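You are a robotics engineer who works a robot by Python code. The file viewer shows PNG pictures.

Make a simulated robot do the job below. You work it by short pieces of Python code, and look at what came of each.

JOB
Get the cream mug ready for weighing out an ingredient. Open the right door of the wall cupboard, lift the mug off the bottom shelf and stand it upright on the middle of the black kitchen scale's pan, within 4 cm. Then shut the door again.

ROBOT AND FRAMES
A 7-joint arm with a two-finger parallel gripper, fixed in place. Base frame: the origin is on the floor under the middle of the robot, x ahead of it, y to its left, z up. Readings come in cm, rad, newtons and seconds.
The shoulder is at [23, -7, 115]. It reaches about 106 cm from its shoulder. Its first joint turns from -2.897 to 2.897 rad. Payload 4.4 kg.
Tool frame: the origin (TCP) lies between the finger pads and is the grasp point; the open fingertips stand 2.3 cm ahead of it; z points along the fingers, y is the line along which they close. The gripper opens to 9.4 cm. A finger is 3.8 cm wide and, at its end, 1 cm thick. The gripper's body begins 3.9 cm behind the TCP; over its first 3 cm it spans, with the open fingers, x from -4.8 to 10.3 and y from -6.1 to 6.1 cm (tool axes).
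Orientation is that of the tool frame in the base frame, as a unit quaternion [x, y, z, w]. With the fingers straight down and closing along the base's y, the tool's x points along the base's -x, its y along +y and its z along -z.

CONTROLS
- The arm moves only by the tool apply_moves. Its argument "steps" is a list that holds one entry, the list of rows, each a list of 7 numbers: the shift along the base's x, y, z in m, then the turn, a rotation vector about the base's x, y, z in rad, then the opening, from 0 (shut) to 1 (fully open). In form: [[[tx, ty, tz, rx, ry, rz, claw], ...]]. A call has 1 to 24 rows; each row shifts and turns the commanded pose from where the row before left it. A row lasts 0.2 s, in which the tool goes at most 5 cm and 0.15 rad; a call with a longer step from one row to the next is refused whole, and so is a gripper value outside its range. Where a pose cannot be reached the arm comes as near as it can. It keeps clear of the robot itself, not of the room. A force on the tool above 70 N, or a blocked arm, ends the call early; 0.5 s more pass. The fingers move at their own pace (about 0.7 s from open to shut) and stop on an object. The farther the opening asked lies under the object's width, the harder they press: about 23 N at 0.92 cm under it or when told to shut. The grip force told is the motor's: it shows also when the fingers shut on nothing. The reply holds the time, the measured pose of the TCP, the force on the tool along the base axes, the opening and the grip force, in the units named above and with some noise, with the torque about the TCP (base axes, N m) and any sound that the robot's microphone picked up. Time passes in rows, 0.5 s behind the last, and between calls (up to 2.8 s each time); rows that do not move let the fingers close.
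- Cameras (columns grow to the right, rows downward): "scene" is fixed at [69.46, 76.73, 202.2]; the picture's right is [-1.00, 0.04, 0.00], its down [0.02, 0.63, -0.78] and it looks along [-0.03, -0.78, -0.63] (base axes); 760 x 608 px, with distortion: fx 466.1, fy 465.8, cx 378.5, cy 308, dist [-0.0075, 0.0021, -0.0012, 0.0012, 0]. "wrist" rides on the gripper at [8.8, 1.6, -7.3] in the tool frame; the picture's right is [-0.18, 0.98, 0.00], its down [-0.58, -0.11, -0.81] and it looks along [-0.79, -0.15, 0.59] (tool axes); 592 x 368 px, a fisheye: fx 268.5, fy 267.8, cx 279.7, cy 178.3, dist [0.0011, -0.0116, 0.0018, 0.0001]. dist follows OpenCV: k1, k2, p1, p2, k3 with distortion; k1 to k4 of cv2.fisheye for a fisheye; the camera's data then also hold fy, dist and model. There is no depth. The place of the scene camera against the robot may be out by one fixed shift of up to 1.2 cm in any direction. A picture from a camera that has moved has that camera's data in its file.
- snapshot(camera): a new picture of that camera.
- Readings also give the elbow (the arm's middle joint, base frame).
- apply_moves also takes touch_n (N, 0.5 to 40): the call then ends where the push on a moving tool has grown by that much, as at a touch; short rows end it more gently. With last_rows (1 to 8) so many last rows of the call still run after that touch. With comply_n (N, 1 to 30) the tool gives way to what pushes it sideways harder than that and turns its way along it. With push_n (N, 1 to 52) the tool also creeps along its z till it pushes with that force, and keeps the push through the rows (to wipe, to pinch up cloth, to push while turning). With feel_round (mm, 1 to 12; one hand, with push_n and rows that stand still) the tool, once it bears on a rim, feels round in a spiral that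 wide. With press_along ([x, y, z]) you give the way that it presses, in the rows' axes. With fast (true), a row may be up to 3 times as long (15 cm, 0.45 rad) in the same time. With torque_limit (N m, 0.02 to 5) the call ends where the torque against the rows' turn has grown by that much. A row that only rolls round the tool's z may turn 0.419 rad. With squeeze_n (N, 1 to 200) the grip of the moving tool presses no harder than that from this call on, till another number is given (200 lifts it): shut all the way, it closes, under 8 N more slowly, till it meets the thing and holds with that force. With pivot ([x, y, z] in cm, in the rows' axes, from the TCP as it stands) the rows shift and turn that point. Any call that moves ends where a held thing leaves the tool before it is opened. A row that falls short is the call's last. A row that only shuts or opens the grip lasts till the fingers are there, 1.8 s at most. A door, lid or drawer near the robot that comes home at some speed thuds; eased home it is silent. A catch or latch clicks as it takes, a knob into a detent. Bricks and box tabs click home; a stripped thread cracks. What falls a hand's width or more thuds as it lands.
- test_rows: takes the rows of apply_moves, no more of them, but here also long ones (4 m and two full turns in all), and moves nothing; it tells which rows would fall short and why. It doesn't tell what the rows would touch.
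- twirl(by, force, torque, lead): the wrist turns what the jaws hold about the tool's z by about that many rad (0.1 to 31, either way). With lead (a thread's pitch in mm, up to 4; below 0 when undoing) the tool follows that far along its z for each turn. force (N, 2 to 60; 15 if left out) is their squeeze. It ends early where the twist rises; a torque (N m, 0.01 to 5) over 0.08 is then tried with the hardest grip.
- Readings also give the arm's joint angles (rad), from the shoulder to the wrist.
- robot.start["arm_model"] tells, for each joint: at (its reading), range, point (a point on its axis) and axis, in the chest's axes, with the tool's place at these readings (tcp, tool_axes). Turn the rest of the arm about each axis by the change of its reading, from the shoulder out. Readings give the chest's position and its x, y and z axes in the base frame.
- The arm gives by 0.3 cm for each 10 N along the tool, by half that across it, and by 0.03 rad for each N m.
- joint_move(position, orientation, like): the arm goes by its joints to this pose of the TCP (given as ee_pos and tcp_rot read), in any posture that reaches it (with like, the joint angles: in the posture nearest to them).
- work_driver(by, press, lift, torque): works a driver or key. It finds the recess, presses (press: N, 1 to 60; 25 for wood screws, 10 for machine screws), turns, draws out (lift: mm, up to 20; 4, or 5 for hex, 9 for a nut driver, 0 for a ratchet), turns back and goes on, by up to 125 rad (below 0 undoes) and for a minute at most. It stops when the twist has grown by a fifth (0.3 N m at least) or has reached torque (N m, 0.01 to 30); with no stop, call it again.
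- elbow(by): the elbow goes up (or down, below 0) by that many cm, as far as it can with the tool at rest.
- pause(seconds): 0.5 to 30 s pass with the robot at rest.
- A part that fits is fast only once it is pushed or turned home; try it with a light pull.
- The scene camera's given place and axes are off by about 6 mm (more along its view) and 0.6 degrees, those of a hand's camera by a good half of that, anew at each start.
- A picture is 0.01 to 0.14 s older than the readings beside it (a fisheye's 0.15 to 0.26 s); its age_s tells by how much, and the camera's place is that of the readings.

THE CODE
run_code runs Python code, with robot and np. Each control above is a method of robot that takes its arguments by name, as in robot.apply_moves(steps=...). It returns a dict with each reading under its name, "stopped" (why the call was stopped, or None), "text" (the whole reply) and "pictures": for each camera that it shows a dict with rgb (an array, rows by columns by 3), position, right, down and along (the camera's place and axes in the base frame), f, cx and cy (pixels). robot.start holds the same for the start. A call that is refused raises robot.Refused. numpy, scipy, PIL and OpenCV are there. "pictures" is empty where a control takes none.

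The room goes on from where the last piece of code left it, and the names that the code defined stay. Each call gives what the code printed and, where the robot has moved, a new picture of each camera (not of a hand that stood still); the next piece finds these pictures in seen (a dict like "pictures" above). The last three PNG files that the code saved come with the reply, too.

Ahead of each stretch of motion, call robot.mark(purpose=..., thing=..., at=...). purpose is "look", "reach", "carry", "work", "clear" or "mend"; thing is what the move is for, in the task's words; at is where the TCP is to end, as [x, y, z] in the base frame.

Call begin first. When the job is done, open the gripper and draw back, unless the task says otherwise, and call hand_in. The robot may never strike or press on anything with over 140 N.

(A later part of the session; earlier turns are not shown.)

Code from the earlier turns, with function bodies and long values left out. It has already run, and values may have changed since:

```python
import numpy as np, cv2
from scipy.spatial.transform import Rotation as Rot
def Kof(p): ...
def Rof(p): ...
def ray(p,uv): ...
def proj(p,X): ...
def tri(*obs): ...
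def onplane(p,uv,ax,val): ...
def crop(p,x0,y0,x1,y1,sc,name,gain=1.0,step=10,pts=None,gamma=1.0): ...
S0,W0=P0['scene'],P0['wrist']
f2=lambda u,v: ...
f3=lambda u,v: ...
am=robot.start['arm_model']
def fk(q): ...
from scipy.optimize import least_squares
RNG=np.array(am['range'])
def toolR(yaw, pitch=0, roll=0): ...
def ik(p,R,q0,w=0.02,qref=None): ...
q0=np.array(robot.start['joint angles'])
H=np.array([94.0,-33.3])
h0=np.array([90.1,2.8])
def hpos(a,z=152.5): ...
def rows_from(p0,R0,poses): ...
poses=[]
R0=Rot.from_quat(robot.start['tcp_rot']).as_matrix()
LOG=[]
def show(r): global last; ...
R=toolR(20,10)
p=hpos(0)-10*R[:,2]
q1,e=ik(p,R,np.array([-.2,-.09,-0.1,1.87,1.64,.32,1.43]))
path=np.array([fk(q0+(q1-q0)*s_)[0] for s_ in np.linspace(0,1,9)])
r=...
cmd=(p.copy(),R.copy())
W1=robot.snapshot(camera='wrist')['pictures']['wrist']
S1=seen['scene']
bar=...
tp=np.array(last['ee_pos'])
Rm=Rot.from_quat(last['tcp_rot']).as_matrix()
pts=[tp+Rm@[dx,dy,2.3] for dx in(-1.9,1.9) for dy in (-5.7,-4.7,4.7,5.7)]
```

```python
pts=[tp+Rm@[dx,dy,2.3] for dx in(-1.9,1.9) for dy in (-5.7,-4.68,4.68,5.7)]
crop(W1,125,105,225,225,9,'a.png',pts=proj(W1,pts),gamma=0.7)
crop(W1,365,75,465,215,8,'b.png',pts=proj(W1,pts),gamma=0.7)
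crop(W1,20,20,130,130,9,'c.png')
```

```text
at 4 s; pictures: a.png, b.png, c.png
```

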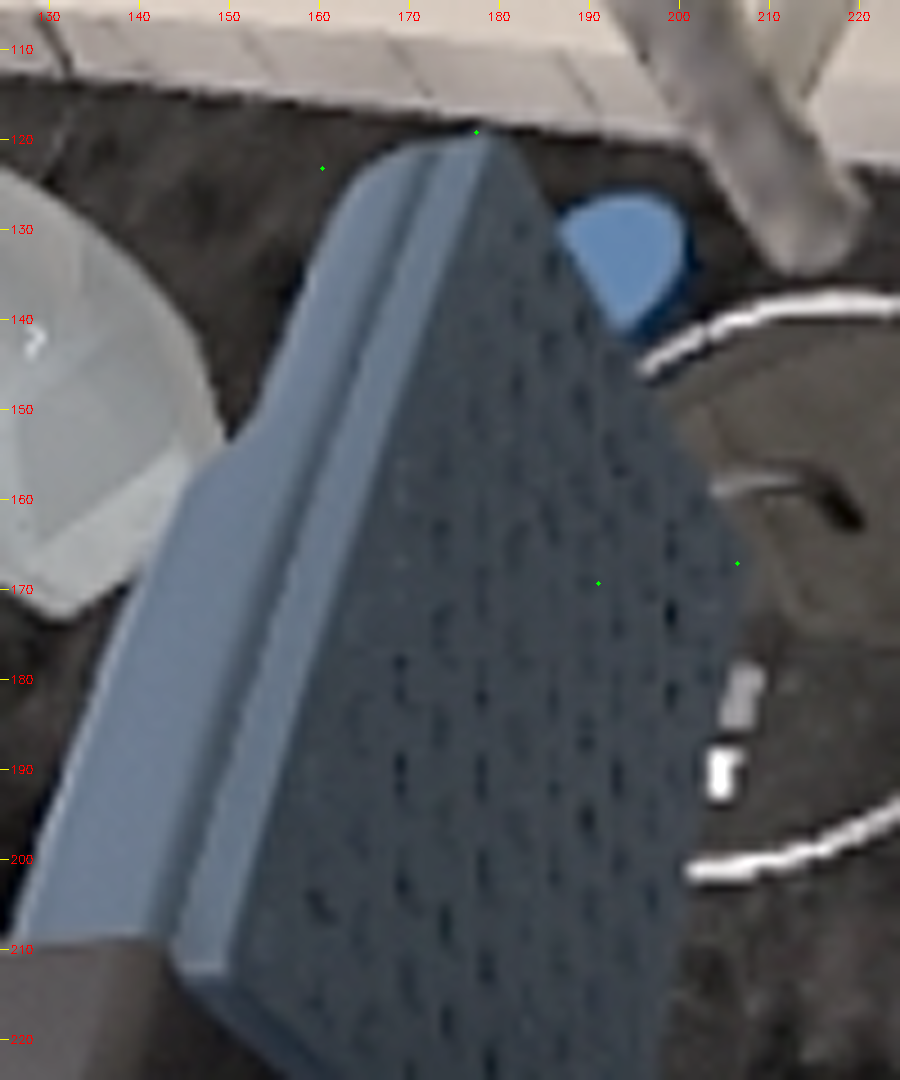

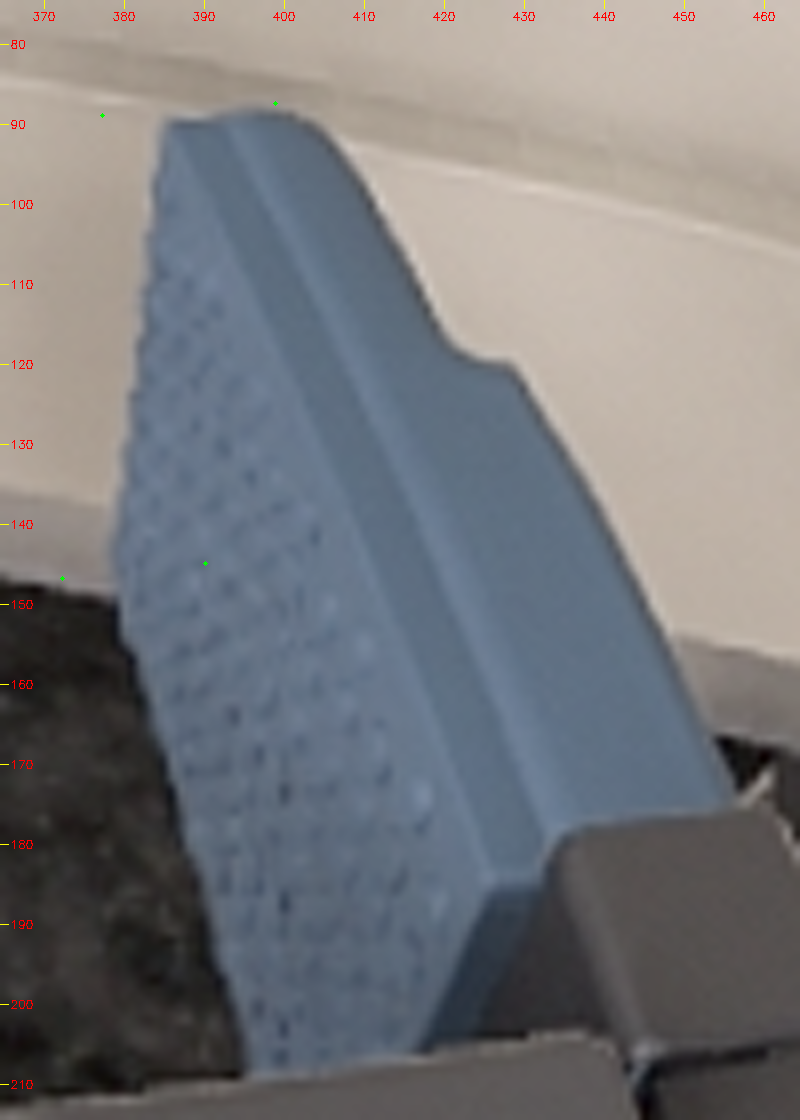

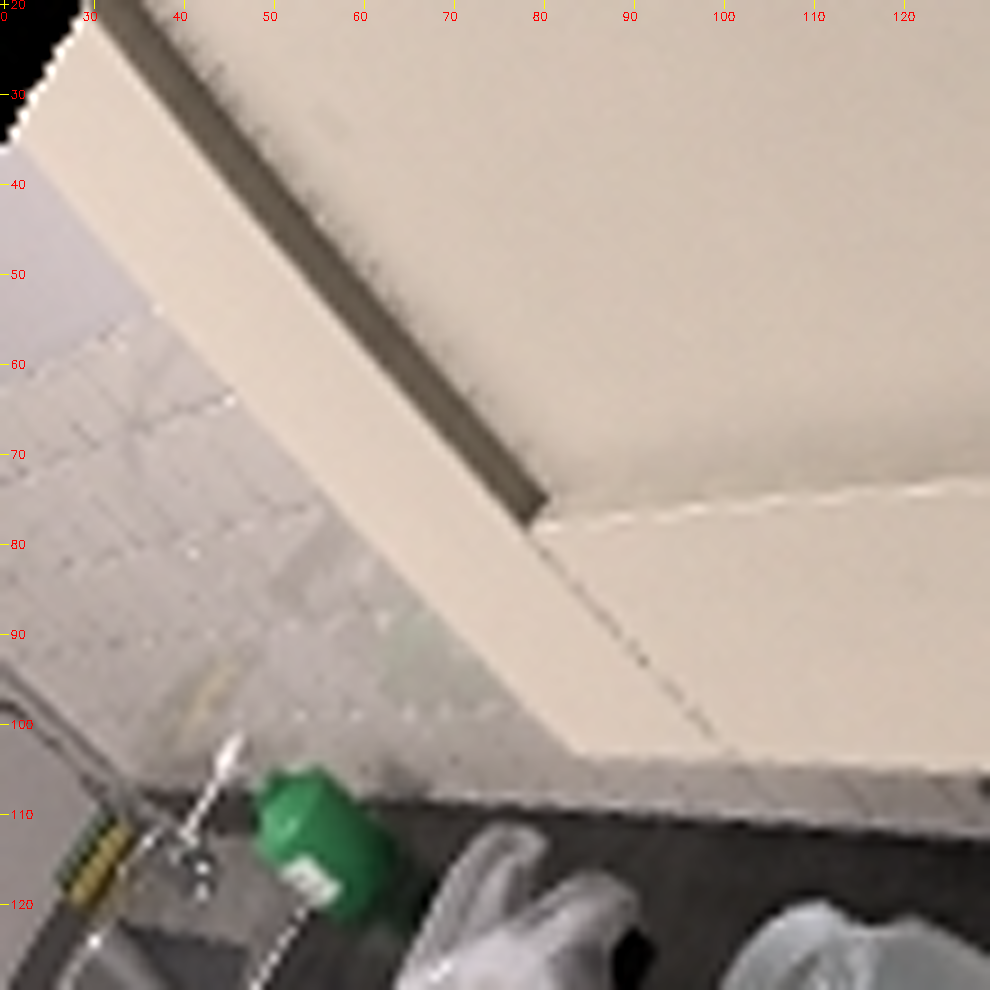

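```python
def corr(p,c):
    R=Rof(p); q=dict(p); q['position']=np.array(p['position'])+R@c[:3]
    R2=R@Rot.from_rotvec(c[3:]).as_matrix(); q['right'],q['down'],q['along']=R2.T; return q
def pose(r): return np.array(r['ee_pos'],float),Rot.from_quat(r['tcp_rot']).as_matrix()
T0=pose(robot.start); T1=pose(last)
def tp_(T,v): return T[0]+T[1]@np.array(v,float)
names=dict(X=92.5,yc=7,zb=141,w=39.5,hy=3.8,hx=3.7,zh=144,zp0=146,zp1=159,fr=7.5,yaw=0,fz=2.3,fw=1.9)
free=dict(cc=[61,-50,89],disp=[72,21,90],logo=[91,21,90],T=[72,15,90],bowl=[81,-8,89],red=[115,10,98],blue=[112,45,90])
def unpack(x):
    g=dict(zip(names,x[12:12+len(names)])); F={k:x[12+len(names)+3*i:15+len(names)+3*i] for i,k in enumerate(free)}
    return x[:6],x[6:12],g,F
def obs_list(x):
    cs,cw,g,F=unpack(x); s=corr(S0,cs); w0=corr(W0,cw); w1=corr(W1,cw)
    def C(dx,dy,z): return np.array([g['X']+dx-g['yaw']*dy,g['yc']+dy+g['yaw']*dx,z])
    fz,fw=g['fz'],g['fw']; w,zb,hy,hx,fr=g['w'],g['zb'],g['hy'],g['hx'],g['fr']
    O=[(s,tp_(T0,[-fw,5.5,fz]),(445,254.6),1),(s,tp_(T0,[fw,5.5,fz]),(469.6,254.2),1),(s,tp_(T0,[-fw,-4.68,fz]),(435.5,222.2),1),
       (s,tp_(T1,[fw,4.68,fz]),(275,232.5),1.3),(s,tp_(T1,[-fw,4.68,fz]),(281,248.8),1),(s,tp_(T1,[fw,-4.68,fz]),(287.7,258),1),(s,tp_(T1,[-fw,-5.5,fz]),(294.6,277),1),
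       (w1,tp_(T1,[fw,-4.68,fz]),(179.3,118.5),2),(w1,tp_(T1,[-fw,-4.68,fz]),(208.5,166),2),(w1,tp_(T1,[fw,4.68,fz]),(385,89.3),2),(w1,tp_(T1,[-fw,4.68,fz]),(378,146.5),2),
       (s,C(0,w,zb),(188.7,519.7),1),(w0,C(0,w,zb),f3(1413,538),1),(w1,C(0,w,zb),(83.3,103.5),1),
       (s,C(0,-w,zb),(267.7,228),1),(w1,C(0,-w,zb),(571,189.7),1),
       (w0,C(0,0,zb),(306.6,199.5),1),(w1,C(0,0,zb),(266.5,119),1.2),(s,C(0,0,zb),(240.3,328),2),
       (s,C(0,-hy,g['zp0']),(240.8,295.3),1),(w1,C(0,-hy,g['zp0']),(293.3,95.5),1.2),
       (s,C(0,hy,g['zp0']),(233.6,320),1),(w1,C(0,hy,g['zp0']),(223.5,89.3),1.2),
       (s,C(0,-hy,g['zp1']),(227.8,236.7),1),(s,C(0,hy,g['zp1']),(218.4,259.5),1),
       (s,C(-hx,-hy,g['zp1']),(249.3,236.3),1),(s,C(-hx,hy,g['zp1']),(241.5,259),1),
       (s,C(-hx,-hy,g['zh']),(261.7,303),1),(w1,C(-hx,-hy,g['zh']),(283.8,141.5),1.2),(w0,C(-hx,-hy,g['zh']),(286,202),1.5),
       (s,C(-hx,hy,g['zh']),(256,327.8),1),(w1,C(-hx,hy,g['zh']),(214.8,130.5),1.2),(w0,C(-hx,hy,g['zh']),(325,198),1.5),
       (w1,C(0,-w+fr,zb+fr),(570.7,144),1),(s,C(0,-w+fr,zb+fr),(259,216),1.2),(w1,C(0,-w+fr,zb),(535.5,177.5),1),
       (w1,C(0,w-fr,zb+fr),(78,78.5),1),(s,C(0,w-fr,zb+fr),f2(378,880),1.5),(w1,C(0,w-fr,zb),(102,104),1),
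       (w1,C(0,-fr-.15,zb+fr),(331.3,79.3),1),(w1,C(0,-fr-.15,zb),(332.3,129),1),(s,C(0,fr+.15,zb+fr),(225.3,322),1.2),
       (s,F['cc'],f2(775,656),1),(w0,F['cc'],f3(341,95),1),(s,F['disp'],(356,519.8),1),(w0,F['disp'],f3(1000,33),1),
       (s,F['logo'],(281,523),1),(w0,F['logo'],f3(1012,182),1),(s,F['T'],(355.3,497.2),1),(w0,F['T'],f3(946,38),1),
       (s,F['bowl'],f2(656,855),2),(w0,F['bowl'],f3(740,133),1),(w0,F['red'],f3(940,388),1),(w1,F['red'],(318,150),1),
       (w0,F['blue'],f3(1283,335),1.5),(w1,F['blue'],(193.3,133.5),1.5)]
    return O
def res(x):
    cs,cw,g,F=unpack(x)
    r=[(proj(p,X)[0]-uv)/sg for p,X,uv,sg in obs_list(x)]
    return np.r_[np.concatenate(r),cs[:3]/0.9,cs[3:]/0.009,cw[:3]/0.3,cw[3:]/0.005,g['yaw']/0.01,(g['fz']-2.3)/0.05,(g['fw']-1.9)/0.05]
x0=np.r_[np.zeros(12),list(names.values()),np.concatenate(list(free.values()))]
sol=least_squares(res,x0); cs,cw,G,F=unpack(sol.x)
sd=np.sqrt(np.diag(np.linalg.inv(sol.jac.T@sol.jac)))
print('rms',np.sqrt(np.mean(sol.fun**2)),cs,cw); print({k:(round(float(v),3),round(float(e),2)) for (k,v),e in zip(G.items(),sd[12:])}); print(F)
print(np.round(sol.fun,1))
```

```text
rms 0.4786409103605249 [0.248 0.376 2.305 0.002 0.012 0.007] [-0.27   0.021  0.202  0.005  0.005  0.   ]
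{'X': (91.792, 0.11), 'yc': (7.058, 0.06), 'zb': (142.146, 0.11), 'w': (37.746, 0.17), 'hy': (3.634, 0.05), 'hx': (3.836, 0.08), 'zh': (144.641, 0.14), 'zp0': (146.545, 0.13), 'zp1': (159.378, 0.13), 'fr': (6.964, 0.06), 'yaw': (-0.001, 0.0), 'fz': (2.307, 0.05), 'fw': (1.892, 0.04)}
{'cc': array([ 59.695, -48.976,  91.261]), 'disp': array([71.575, 20.982, 92.677]), 'logo': array([89.148, 20.971, 92.754]), 'T': array([71.575, 15.564, 93.068]), 'bowl': array([79.168, -6.844, 91.328]), 'red': array([116.441,  10.193,  95.831]), 'blue': array([118.605,  60.569,  89.131])}
[ 0.1 -0.  -0.3 -0.2  0.1  0.6  0.2  0.6  0.2  0.5 -0.1 -0.3  0.2 -0.4  0.2  0.2  0.   0.8 -1.  -0.2 -0.6  0.3 -0.2 -0.6  0.3 -0.  -0.1  0.2  0.4 -0.1  0.
  0.1  0.3 -0.5  0.4  0.4  0.5 -1.2 -0.3  0.3  0.2 -0.3 -0.5  0.3  0.6 -0.4 -0.9  0.1 -0.7  0.2 -0.1 -0.   0.2  0.1  0.6 -0.1  0.5 -0.3  0.4 -0.3  0.5 -0.1
  0.2 -0.4  0.  -0.3  0.4 -0.2  0.6  0.1 -0.8  0.2 -0.8 -0.5  0.2  0.5 -0.5  0.3 -0.7 -0.3  0.3  0.7  0.7  0.1 -0.3 -0.3  0.1 -0.4 -0.2 -0.1  0.1 -0.3 -0.2
 -0.1  0.1 -0.3  0.1  0.1 -0.1  0.2  0.   0.  -0.   0.   0.5  0.3  0.3  0.3  0.1  0.1  0.1  0.1  0.3  0.4  2.6  0.2  1.4  0.7 -0.9  0.1  0.7  0.9  1.1  0.1
 -0.1  0.1 -0.2]
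at 4 s; pictures: none, as the robot has not moved
```

```python
def ease(n,ramp=0.3):
    t=(np.arange(n)+.5)/n; v=np.minimum(1,np.minimum(t,1-t)/ramp); return np.cumsum(v)/v.sum()
def go(poses,test=False,start=None,**kw):
    global cmd
    st=cmd if start is None else start
    rows=rows_from(st[0],st[1],poses); A=np.array(rows)
    print('rows',len(rows),'max step',np.linalg.norm(A[:,:3],axis=1).max().round(4),np.linalg.norm(A[:,3:6],axis=1).max().round(3))
    if test:
        print(robot.test_rows(steps=[rows])['text']); return
    r=robot.apply_moves(steps=[rows],**kw); show(r)
    cmd=pose(r) if r['stopped'] else (np.array(poses[-1][0],float),poses[-1][1])
    print('aim',poses[-1][0]); return r
h0=np.array([87.95,3.42]); H=np.array([92.7,-30.5])
R=toolR(20,10); pg=hpos(0,153)-0.4*R[:,2]; ps=cmd[0].copy()
gs=[0.75,0.55,0.42,0.4,0.4,0.4,0.4,0.4]
poses=[(ps+(pg-ps)*s_,R,g) for s_,g in zip(ease(8),gs)]+[(pg,R,0.4),(pg,R,0.0)]
robot.mark(purpose='reach',thing='handle of the right cupboard door',at=[float(x) for x in pg])
r=go(poses)
```

```text
rows 10 max step 0.0138 0.0
t: 6.4
ee_pos: [87.67, 3.19, 152.89]
tcp_rot: [0.756, 0.133, 0.632, -0.111]
wrist_force: [1.0, -3.8, -0.7]
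mean force: [0.58, -2.23, 0.05]
wrist_torque: [-0.18, -0.14, -0.02]
finger_gap: 1.18
finger_force: 22.7
joint angles: [-0.22, 0.059, -0.136, 1.737, 1.73, 0.265, 1.367]
elbow: [30.12, -6.14, 161.41]
joints allow a turn about the tool's z of: [1.571, -4.363]
chest position: [23.18, -0.04, 114.94]
chest axes: [[1.0, -0.0001, -0.0013], [0.0001, 1.0, 0.0004], [0.0013, -0.0004, 1.0]]
aim [ 87.58    3.285 153.069]
at 6 s; pictures: scene, wrist
```

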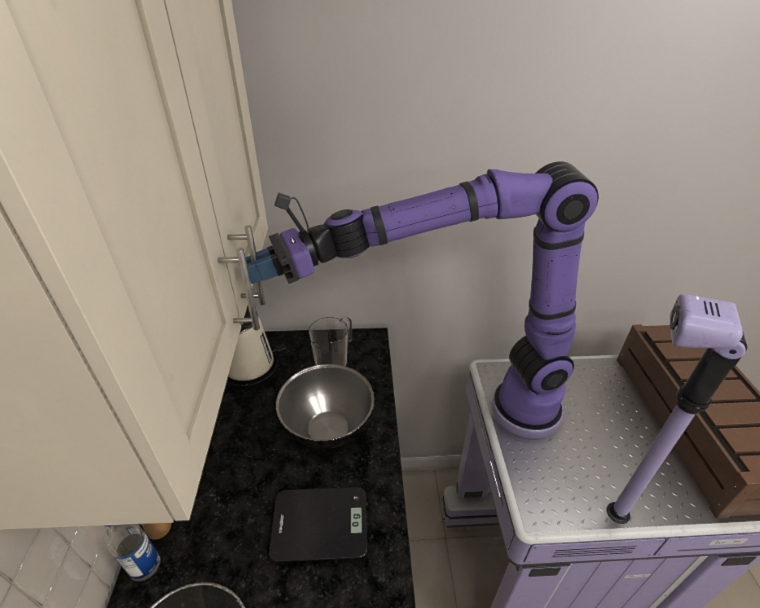

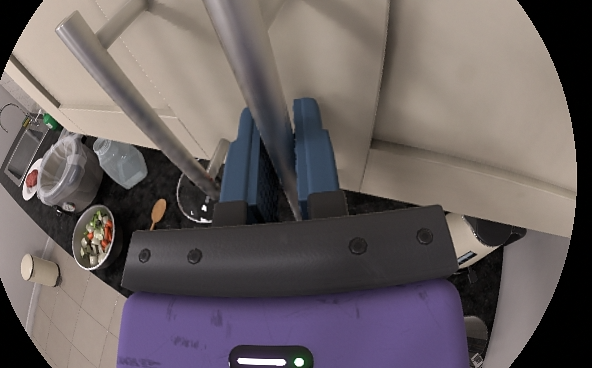

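```python
W2=seen['wrist']; T2=pose(last)
h0=np.array([87.98,3.30])
def doorpose(a,yaw=20,g=0.0,back=0.4):
    R=toolR(yaw,10); return (hpos(a,153)-back*R[:,2],R,g)
go([doorpose(a,20-6*max(0,a-30)/56) for a in np.linspace(4,86,22)],test=True)
robot.mark(purpose='work',thing='right cupboard door (pull open)',at=[float(x) for x in doorpose(86,14)[0]])
r=go([doorpose(30*s_) for s_ in ease(14,0.4)])
```

```text
rows 22 max step 0.0238 0.007
every row is in reach
rows 14 max step 0.0212 0.0
t: 9.6
ee_pos: [71.09, -3.3, 152.93]
tcp_rot: [0.755, 0.136, 0.631, -0.114]
wrist_force: [-6.5, 9.5, 0.2]
wrist_torque: [-0.03, 0.16, 0.09]
finger_gap: 1.17
finger_force: 22.9
joint angles: [-0.173, -0.302, -0.185, 2.079, 1.578, 0.346, 1.44]
elbow: [13.55, -9.64, 160.89]
joints allow a turn about the tool's z of: [1.571, -4.363]
chest position: [22.95, 0.1, 115.0]
chest axes: [[1.0, 0.0, -0.0007], [0.0, 1.0, -0.0003], [0.0007, 0.0003, 1.0]]
aim [ 71.342  -3.723 153.069]
at 10 s; pictures: scene, wrist
```

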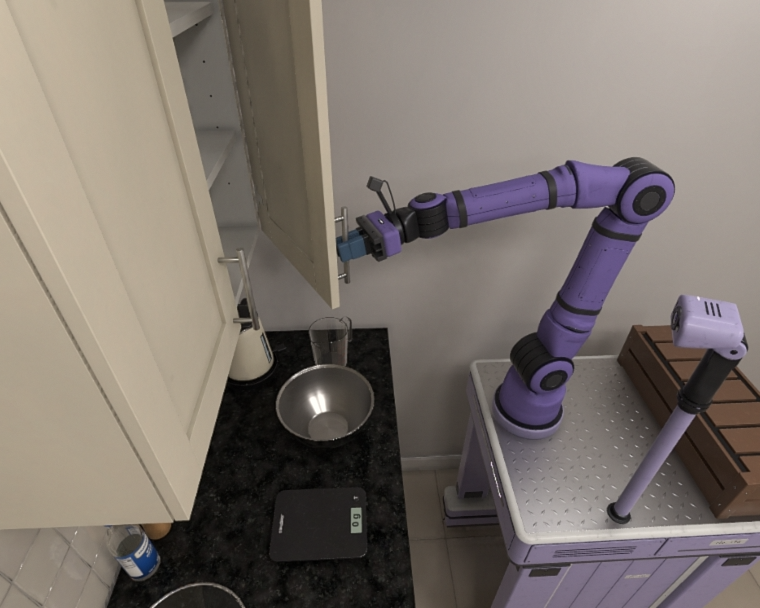

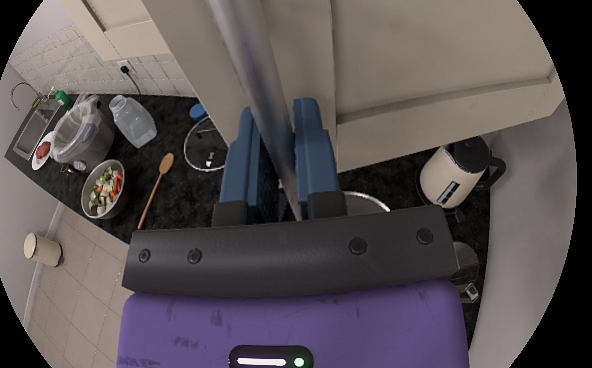

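```python
W3=seen['wrist']; S3=seen['scene']; T3=pose(last)
H=np.array([91.8,-30.7]); h0=np.array([87.98,3.30])
print(doorpose(30)[0],doorpose(30.5)[0])
a0=30.5
poses=[doorpose(a0+(85-a0)*s_,20-6*s_) for s_ in ease(20,0.35)]
r=go(poses)
```

```text
[ 71.122  -3.3   153.069] [ 70.882  -3.478 153.069]
rows 20 max step 0.025 0.008
t: 13.9
ee_pos: [56.81, -31.83, 153.03]
tcp_rot: [0.761, 0.095, 0.637, -0.079]
wrist_force: [-5.6, 0.1, -1.1]
wrist_torque: [0.1, 0.26, 0.13]
finger_gap: 1.18
finger_force: 22.4
joint angles: [0.01, -0.396, -0.735, 2.047, 1.211, 0.894, 1.496]
elbow: [7.73, -9.52, 159.28]
joints allow a turn about the tool's z of: [1.571, -6.283]
chest position: [23.12, -0.09, 114.96]
chest axes: [[1.0, 0.0, -0.0007], [0.0, 1.0, 0.0006], [0.0007, -0.0006, 1.0]]
aim [ 57.214 -31.637 153.069]
at 14 s; pictures: scene, wrist
```

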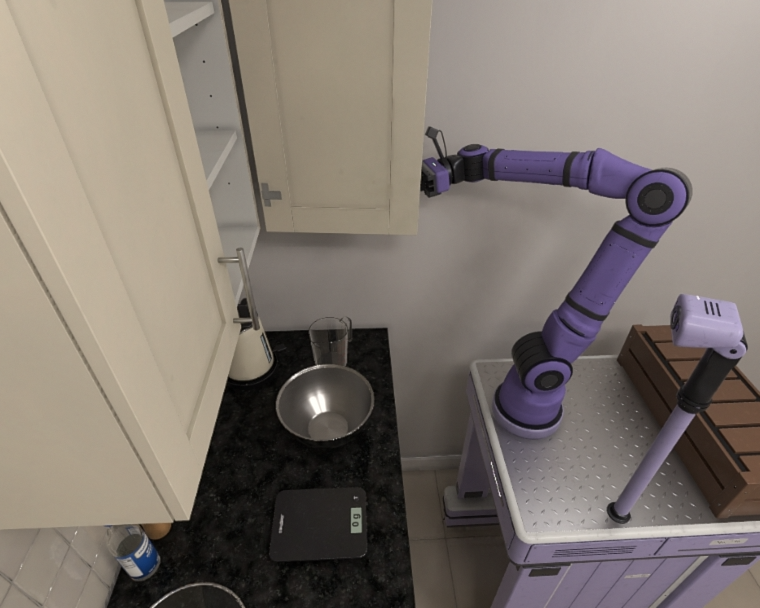

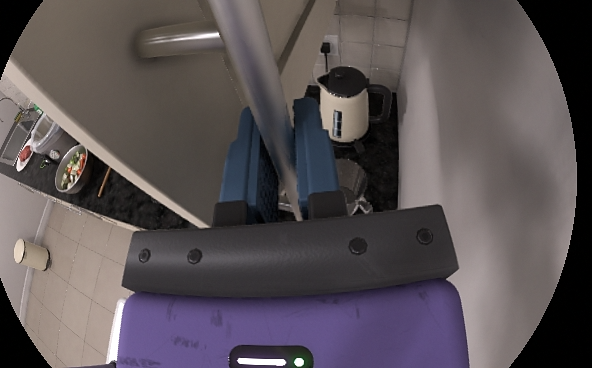

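```python
W4=corr(seen['wrist'],cw); S4=corr(seen['scene'],cs); T4=pose(last); q4=np.array(last['joint angles'])
def doorpt(a,dx,dy,z):
    a=np.radians(a); c,s=np.cos(a),np.sin(a)
    return np.array([H[0]+c*dx-s*dy,H[1]+s*dx+c*dy,z])
pts=[doorpt(85,dx,dy,z) for dx in (0,1.8) for dy in (0,37.6) for z in (142.15,160,180)]
crop(S4,160,0,450,310,4,'a.png',pts=proj(S4,pts),gamma=0.8,step=20)
crop(S4,180,100,290,320,6,'b.png',gamma=0.7)
for n,uv in dict(sh2top=(235,129),sh2bot=(238,137),sh3top=(212,2),sh3bot=(214,12),bottop=(259,225),botbot=(260,231)).items(): print(n,onplane(S4,uv,1,-29))
print(onplane(S4,(418,235),2,142.15),onplane(S4,(266,232),2,142.15))
```

```text
sh2top [ 95.01 -29.   167.32]
sh2bot [ 94.69 -29.   165.59]
sh3top [ 94.93 -29.   190.45]
sh3bot [ 94.9  -29.   188.87]
bottop [ 93.51 -29.   143.93]
botbot [ 93.52 -29.   142.24]
[ 54.21 -25.37 142.15] [ 91.99 -28.6  142.15]
at 14 s; pictures: a.png, b.png
```

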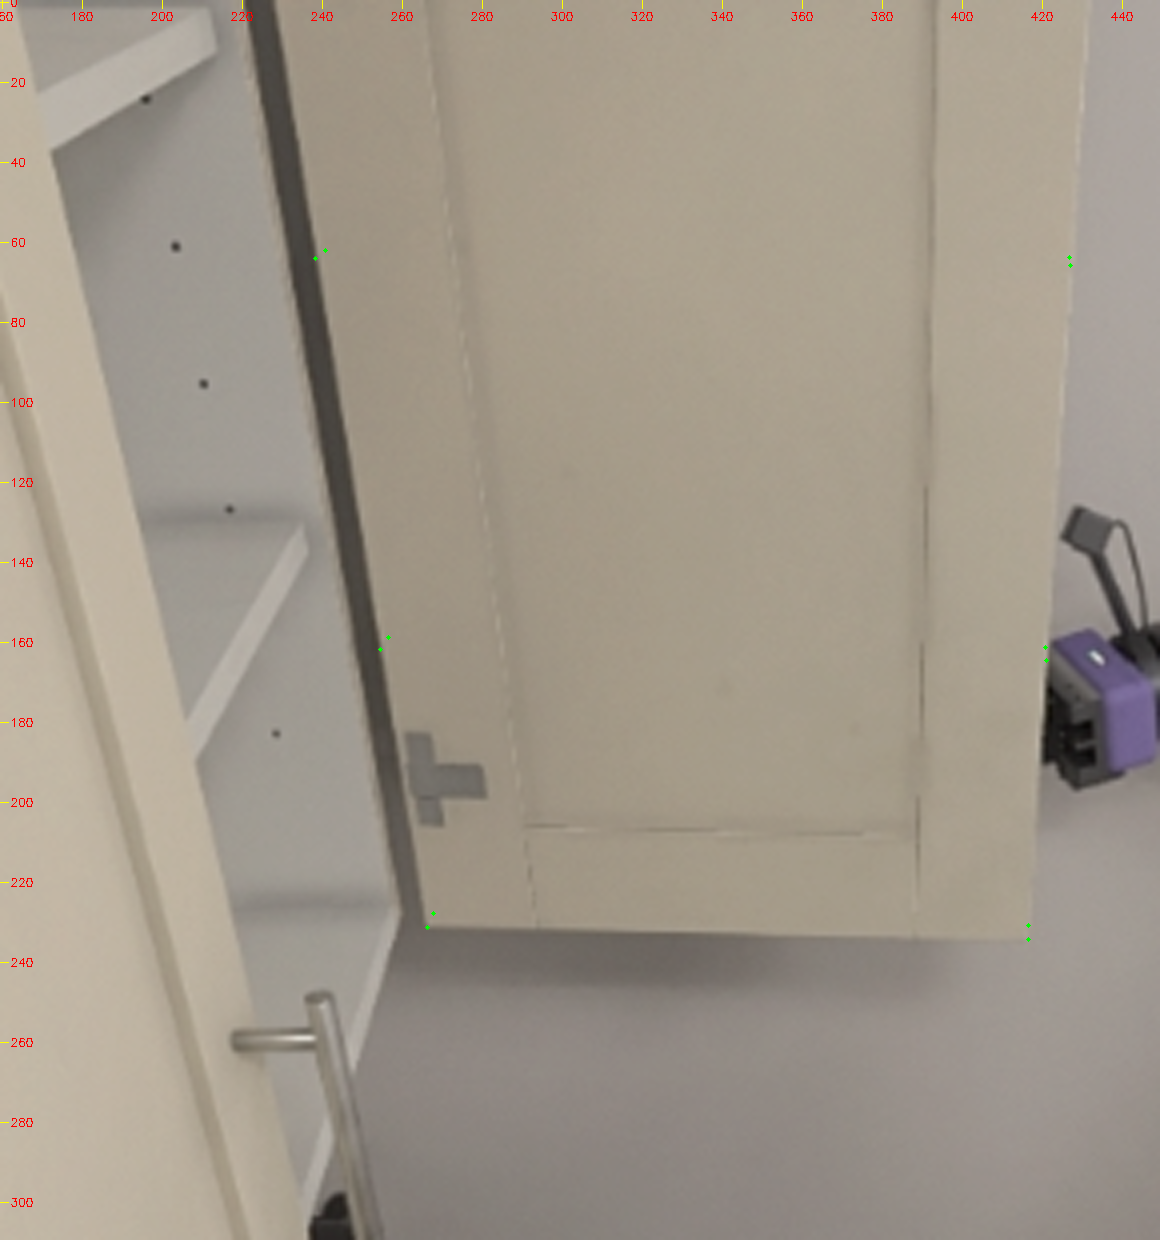

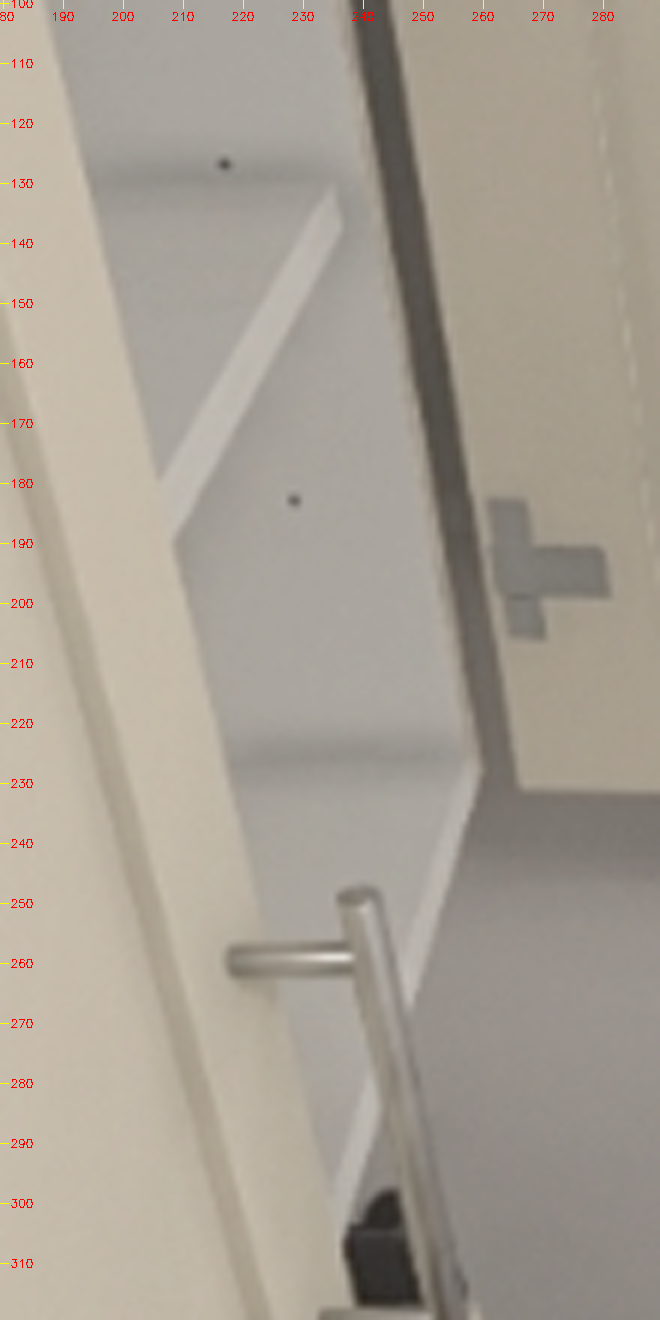

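```python
Pdoor=(cmd[0].copy(),cmd[1].copy()); R=cmd[1]; ps=cmd[0].copy()
p1=ps+np.array([-0.25,-0.1,0]); pe=np.array([49.3,-33.0,153.5])
poses=[(p1,R,0.33),(p1,R,0.33)]+[(p1+(pe-p1)*s_,R,0.33) for s_ in ease(6,0.4)]
robot.mark(purpose='clear',thing='handle of the right cupboard door',at=[float(x) for x in pe])
r=go(poses)
```

```text
rows 8 max step 0.0212 0.0
t: 16.2
ee_pos: [49.32, -33.05, 153.62]
tcp_rot: [0.762, 0.094, 0.635, -0.079]
wrist_force: [-0.9, 0.3, -0.4]
wrist_torque: [0.02, 0.0, 0.02]
finger_gap: 3.07
finger_force: 0.0
joint angles: [0.101, -0.506, -0.752, 2.068, 1.087, 0.99, 1.56]
elbow: [2.7, -7.67, 157.32]
joints allow a turn about the tool's z of: [1.571, -6.283]
chest position: [23.12, -0.08, 114.96]
chest axes: [[1.0, 0.0, -0.0007], [0.0, 1.0, 0.0005], [0.0007, -0.0005, 1.0]]
aim [ 49.3 -33.  153.5]
at 16 s; pictures: scene, wrist
```

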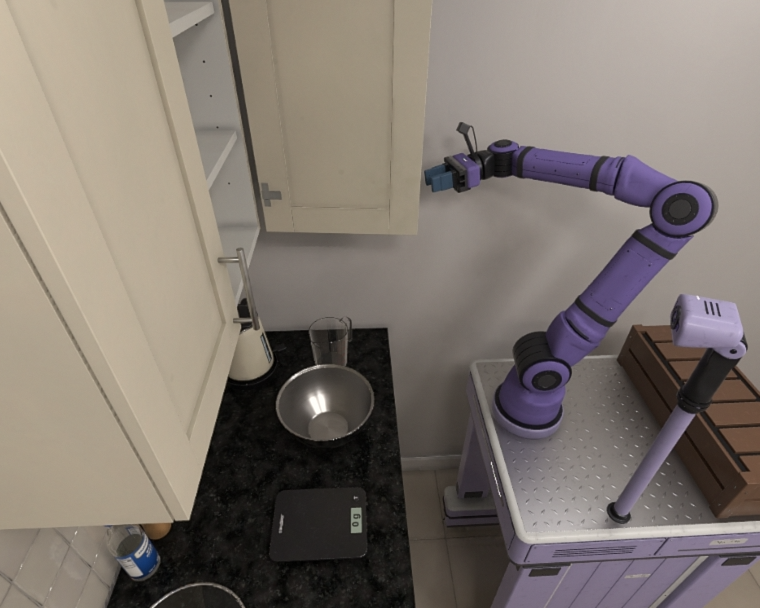

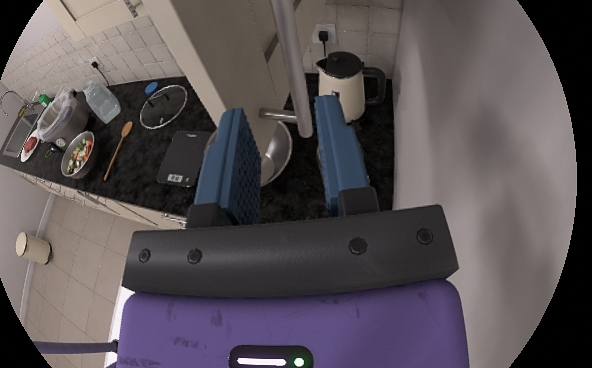

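```python
W5=corr(seen['wrist'],cw); T5=pose(last); q5=np.array(last['joint angles'])
from scipy.interpolate import PchipInterpolator, CubicSpline
def spline(keys,n,ramp=0.3,wrot=0.25):
    # keys: x,y,z,yaw,pitch,grip
    K=np.array(keys,float); d=np.r_[0,np.cumsum(np.sqrt((np.diff(K[:,:3],axis=0)**2).sum(1)+(wrot**2)*(np.diff(K[:,3:5],axis=0)**2).sum(1)))]
    f=PchipInterpolator(d/d[-1],K)
    return [(k[:3],toolR(k[3],k[4]),float(np.clip(k[5],0,1))) for k in f(np.clip(ease(n,ramp),0,1))]
def boxpts(x0,x1,y0,y1,z0,z1,st=1.0):
    g=[np.linspace(a,b,max(2,int(abs(b-a)/st)+1)) for a,b in((x0,x1),(y0,y1),(z0,z1))]
    return np.array(np.meshgrid(*g)).reshape(3,-1).T
def handpts(g):
    h=g*9.4/2
    L=[boxpts(-1.9,1.9,h,h+1.0,0,2.3),boxpts(-1.9,1.9,-h-1.0,-h,0,2.3),boxpts(-1.9,1.9,h,h+1.45,-4,0),boxpts(-1.9,1.9,-h-1.45,-h,-4,0),
       boxpts(-2.8,2.8,-6.1,6.1,-10,-3.9),boxpts(-4.8,-2.8,-3,3,-10,-5.5),boxpts(7.5,11.5,-0.2,3.6,-10.3,-6),boxpts(-4.5,4.5,-4.5,4.5,-22,-10)]
    return np.vstack(L)
def dbox(P,lo,hi):
    d=np.maximum(np.array(lo)-P,P-np.array(hi)); return (np.linalg.norm(np.maximum(d,0),axis=1)+np.minimum(d.max(1),0)).min()
def clear(poses,a=85,extra=None):
    out={}
    c,s=np.cos(np.radians(a)),np.sin(np.radians(a))
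    for i,(p,R,g) in enumerate(poses):
        hp=handpts(g)
        if extra is not None: hp=np.vstack([hp,extra])
        P=p+hp@R.T; v=P[:,:2]-H; D=np.c_[v[:,0]*c+v[:,1]*s,-v[:,0]*s+v[:,1]*c,P[:,2]]
        ds=dict(door=dbox(D,[0,0,142.1],[1.9,37.7,215]),left=dbox(P,[91.8,7,142.1],[93.7,45,215]),lh=dbox(P,[87.3,10,144.5],[91.8,11.3,161.5]),
                bot=dbox(P,[93.6,-31,142.1],[125,45,143.95]),sh2=dbox(P,[94.8,-31,165.4],[125,45,167.3]),side=dbox(P,[93.6,-31,142.1],[125,-29,215]),wall=P[:,1].min()+49,
                counter=dbox(P,[59.5,-49,80],[125,200,91.2]),scale=dbox(P,[69,12,90],[92,30,92.9]))
        for k,v in ds.items():
            if k not in out or v<out[k][0]: out[k]=(round(float(v),1),i)
    return out
keys=[[49.3,-33,153.5,14,10,.33],[48.6,-27,154,14,9,.33],[49.2,-21,154.7,13,7,.33],[54,-14.5,155.7,12,5,.4],[64,-11.3,156.7,10,2,.8],[79,-10.5,157,8,0,1]]
poses=spline(keys,20)
print(clear(poses)); go(poses,test=True)
```

```text
{'door': (2.5, 5), 'left': (16.2, 19), 'lh': (16.1, 19), 'bot': (16.0, 19), 'sh2': (14.3, 19), 'side': (17.5, 19), 'wall': (6.5, 0), 'counter': (60.5, 0), 'scale': (62.7, 19)}
rows 20 max step 0.0345 0.021
every row is in reach
at 16 s; pictures: scene, wrist
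```

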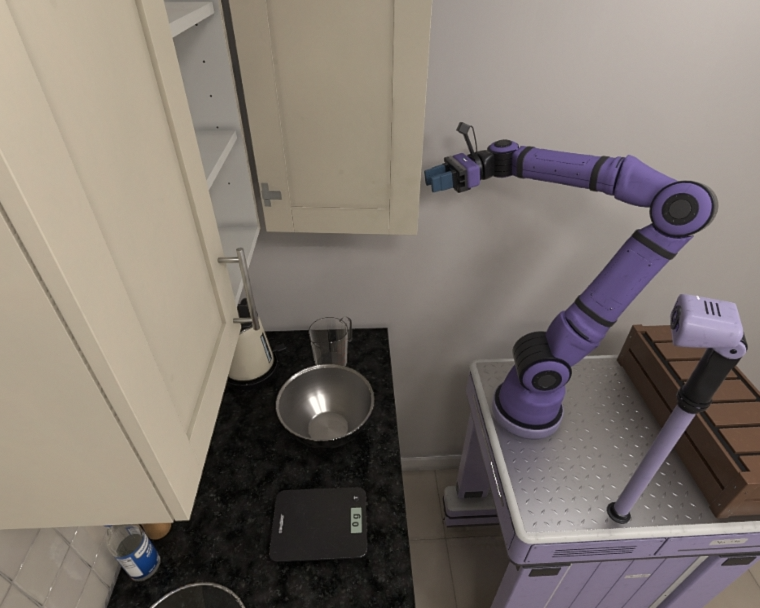

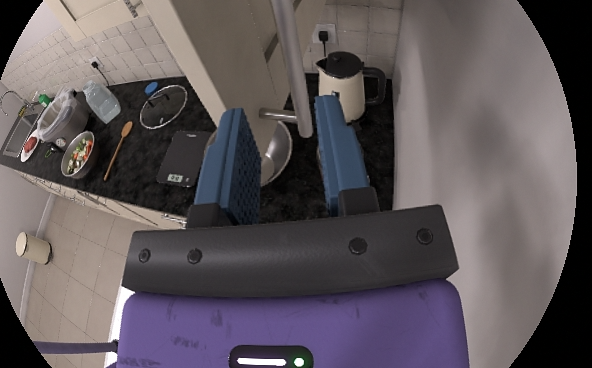

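```python
poses=spline(keys,22)
robot.mark(purpose='reach',thing='cream mug on the bottom shelf',at=[79,-10.5,157])
r=go(poses)
W6r=robot.snapshot(camera='wrist')['pictures']['wrist']; W6=corr(W6r,cw); T6=pose(last)
crop(W6,60,0,500,150,4,'a.png',step=20,pts=proj(W6,[[93.6,y,143.9] for y in np.arange(-29,8,4)]))
```

```text
rows 22 max step 0.032 0.021
t: 21.7
ee_pos: [78.75, -10.68, 156.93]
tcp_rot: [0.707, 0.048, 0.704, -0.051]
wrist_force: [0.5, -0.2, 0.8]
wrist_torque: [0.01, -0.01, 0.03]
finger_gap: 9.31
finger_force: 0.0
joint angles: [0.143, -0.145, -0.01, 1.93, 2.18, 0.36, 0.932]
elbow: [20.25, -6.64, 161.7]
joints allow a turn about the tool's z of: [2.967, -4.014]
chest position: [23.16, -0.06, 114.96]
chest axes: [[1.0, 0.0, -0.001], [0.0, 1.0, 0.0003], [0.001, -0.0003, 1.0]]
aim [ 79.  -10.5 157. ]
at 22 s; pictures: scene, wrist, a.png
```

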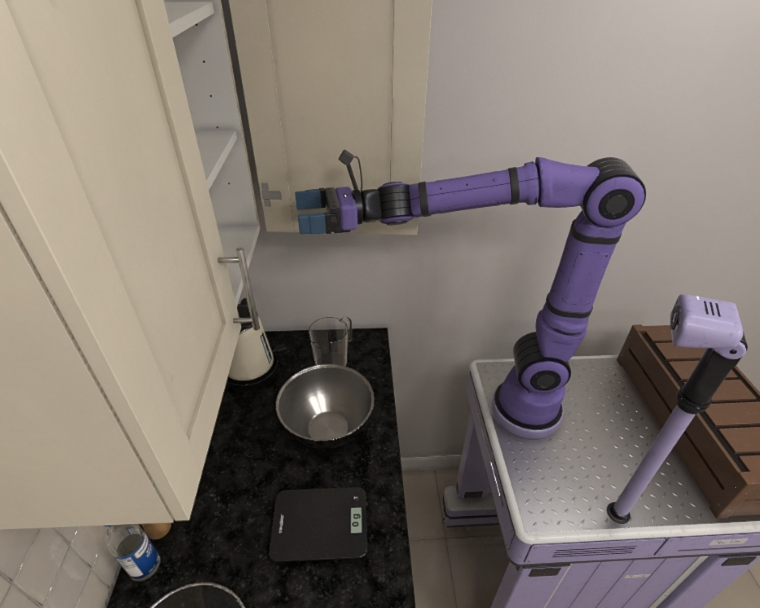

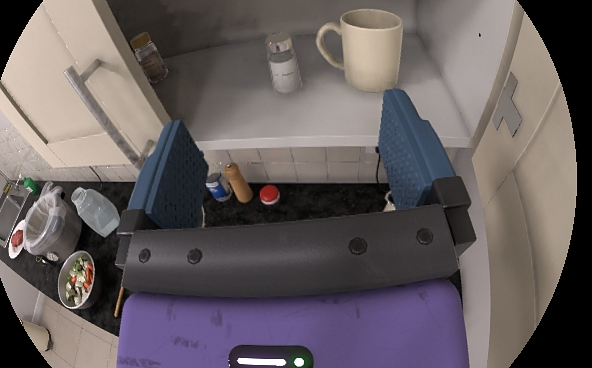

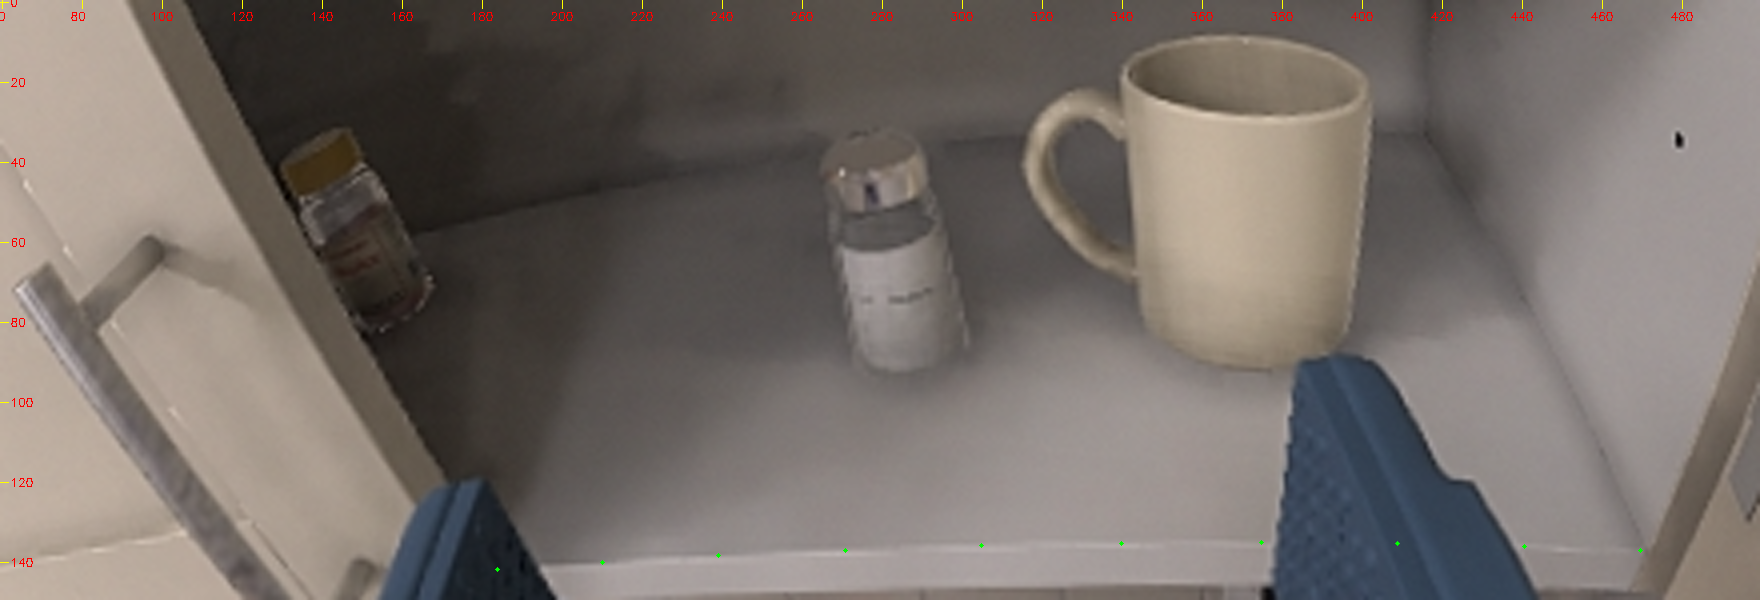

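```python
crop(W6,305,0,415,100,11,'a.png')
zs=143.9
rim=[(340,18.5),(345,12.5),(356,9.3),(370,8.3),(385,11),(397,16.5),(401.8,22),(396,27.5),(385,30),(372,30.3),(358,28.5),(346,24.3)]
bot=[(347,83),(353,87.3),(362,90.2),(372,91.3),(382,91)]
sides=[(341.3,40),(342.3,55),(344,75),(401.5,35),(400,55),(397.8,75)]
def mugres(x):
    cx,cy,r,h,rb=x; out=[]
    for uv in rim:
        o,d=ray(W6,uv); P=o+d*(zs+h-o[2])/d[2]; out.append((np.hypot(P[0]-cx,P[1]-cy)-r)*0.5)
    for uv in bot:
        o,d=ray(W6,uv); P=o+d*(zs+0.15-o[2])/d[2]; out.append(np.hypot(P[0]-cx,P[1]-cy)-rb)
    for uv in sides:
        o,d=ray(W6,uv); n=np.array([-d[1],d[0]])/np.hypot(*d[:2]); out.append(abs(n@(np.array([cx,cy])-o[:2]))-r)
    out.append((rb-(r-0.3))*2)
    return out
m=least_squares(mugres,[105,-17,4,9,3.7]); print(m.x,np.round(m.fun,2))
print('salt',onplane(W6,(287,93),2,zs),onplane(W6,(273,88),2,zs),onplane(W6,(302,84),2,zs))
print('back corner',onplane(W6,(416,33),2,zs),onplane(W6,(471,137),2,zs))
for X in (102,104,106,108): print('handle tip',onplane(W6,(315.5,42),0,X),onplane(W6,(331,21.5),0,X),onplane(W6,(343,67),0,X))
```

```text
[105.294 -17.746   3.929   9.284   3.651] [-0.03 -0.01  0.03  0.13 -0.01 -0.1  -0.02  0.    0.05  0.07  0.04 -0.03  0.13  0.09 -0.03 -0.1   0.   -0.02 -0.03 -0.13  0.02  0.02 -0.02  0.04]
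salt [102.19  -5.94 143.9 ] [103.69  -3.71 143.9 ] [104.21  -7.89 143.9 ]
back corner [122.5  -29.39 143.9 ] [ 93.65 -29.23 143.9 ]
handle tip [102.   -10.69 151.52] [102.   -12.75 154.11] [102.   -13.77 147.78]
handle tip [104.   -10.54 150.57] [104.   -12.73 153.34] [104.   -13.82 146.58]
handle tip [106.   -10.38 149.63] [106.   -12.71 152.56] [106.   -13.87 145.39]
handle tip [108.   -10.22 148.69] [108.   -12.69 151.79] [108.   -13.92 144.2 ]
at 22 s; pictures: a.png
```

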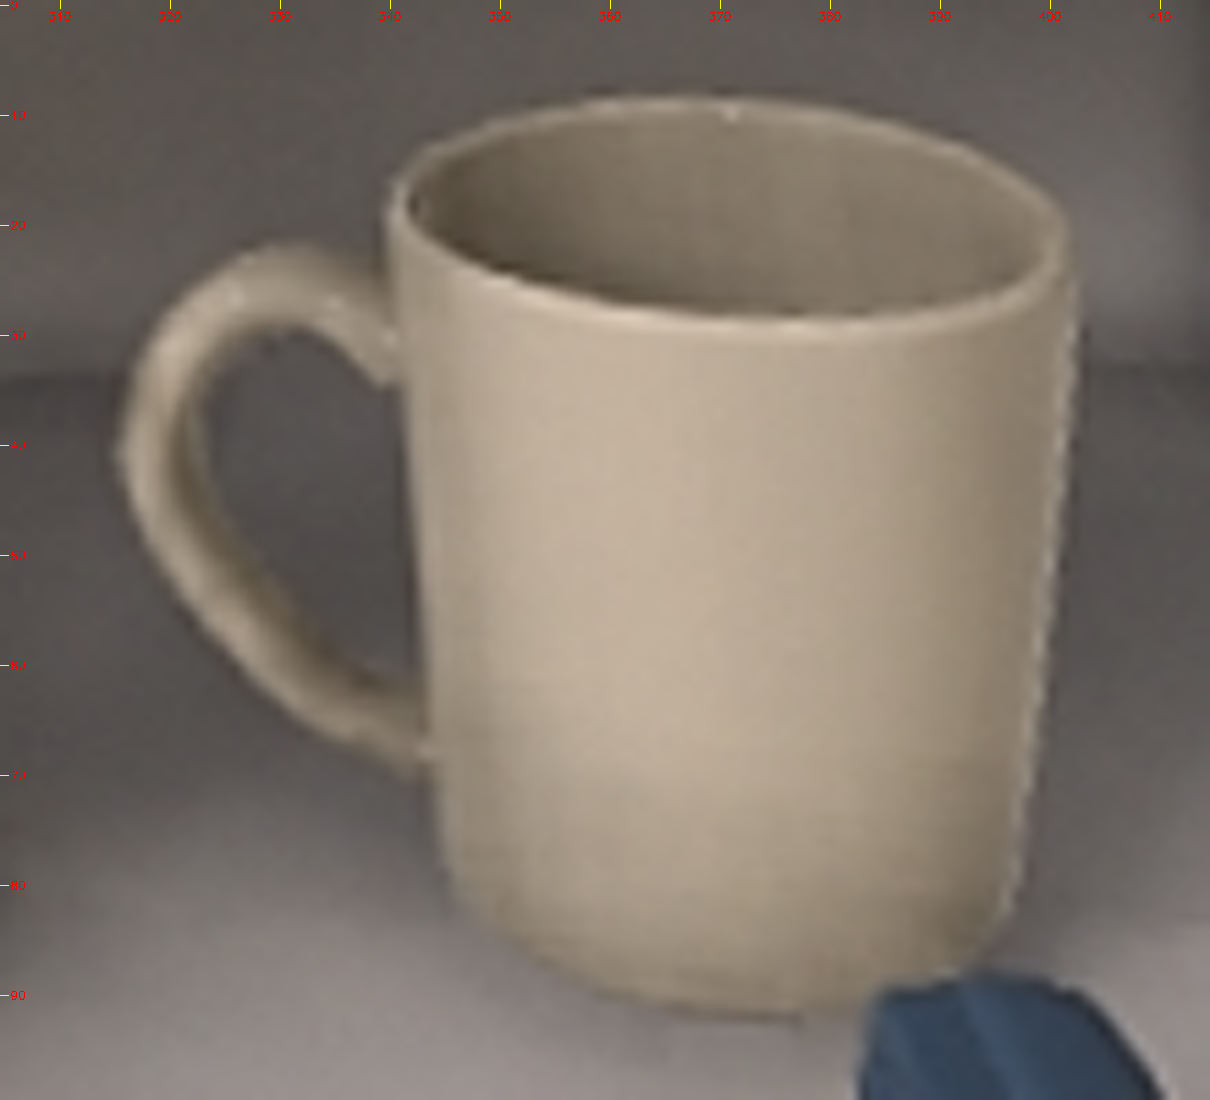

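```python
S6=corr(seen['scene'],cs); q6=np.array(last['joint angles']); S0c=corr(S0,cs); W0c=corr(W0,cw)
def cyl(c,a,r,hl,n=24):
    a=a/np.linalg.norm(a); u=np.cross(a,[0.3,0.5,0.8]); u/=np.linalg.norm(u); v=np.cross(a,u)
    return np.array([c+s_*hl*a+r*(np.cos(t)*u+np.sin(t)*v) for s_ in(-1,1) for t in np.linspace(0,2*np.pi,n,endpoint=False)])
p,R,pts,axs=fk(q6)
hp=np.vstack([cyl(pts[5],axs[5],4.0,4.2),T6[0]+boxpts(7.5,11.5,-0.2,3.6,-10.3,-6,9)@T6[1].T])
crop(S6,285,135,445,250,8,'a.png',pts=proj(S6,hp),gamma=0.7)
p,R,pts,axs=fk(q0)
hp=np.vstack([cyl(pts[5],axs[5],4.0,4.2),T0[0]+boxpts(-4.8,-2.8,-3,3,-10,-5.5,9)@T0[1].T])
crop(S0c,410,60,550,260,6,'b.png',pts=proj(S0c,hp),gamma=0.7)
rs=[f2(552,812),f2(650,729),f2(748,800),f2(650,883),f2(580,757),f2(722,752),f2(720,858),f2(580,862)]
rw=[f3(591,175),f3(725,59),f3(865,178),f3(728,296),f3(630,260),f3(826,260)]
def br(x):
    return [np.hypot(*(onplane_(p,uv,x[2])[:2]-x[:2]))-x[3] for p,L in((S0c,rs),(W0c,rw)) for uv in L]
def onplane_(p,uv,z):
    o,d=ray(p,uv); return o+d*(z-o[2])/d[2]
b=least_squares(br,[79,-7,101,12]); print('bowl',b.x,np.round(b.fun,1))
cn=np.array([onplane(S0c,uv,2,92.8) for uv in [(276,490),(365,486),(367,557),(268,561.5)]]); print(cn,cn.mean(0))
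```

```text
bowl [ 79.231  -7.115 103.032  13.087] [-0.1  0.1  0.   0.1 -0.1 -0.3  0.4 -0.3 -0.1 -0.1 -0.   0.3  0.3 -0.1]
[[91.26 12.58 92.8 ]
 [69.16 12.53 92.8 ]
 [69.2  29.63 92.8 ]
 [91.   29.58 92.8 ]] [80.155 21.08  92.8  ]
at 22 s; pictures: a.png, b.png
```

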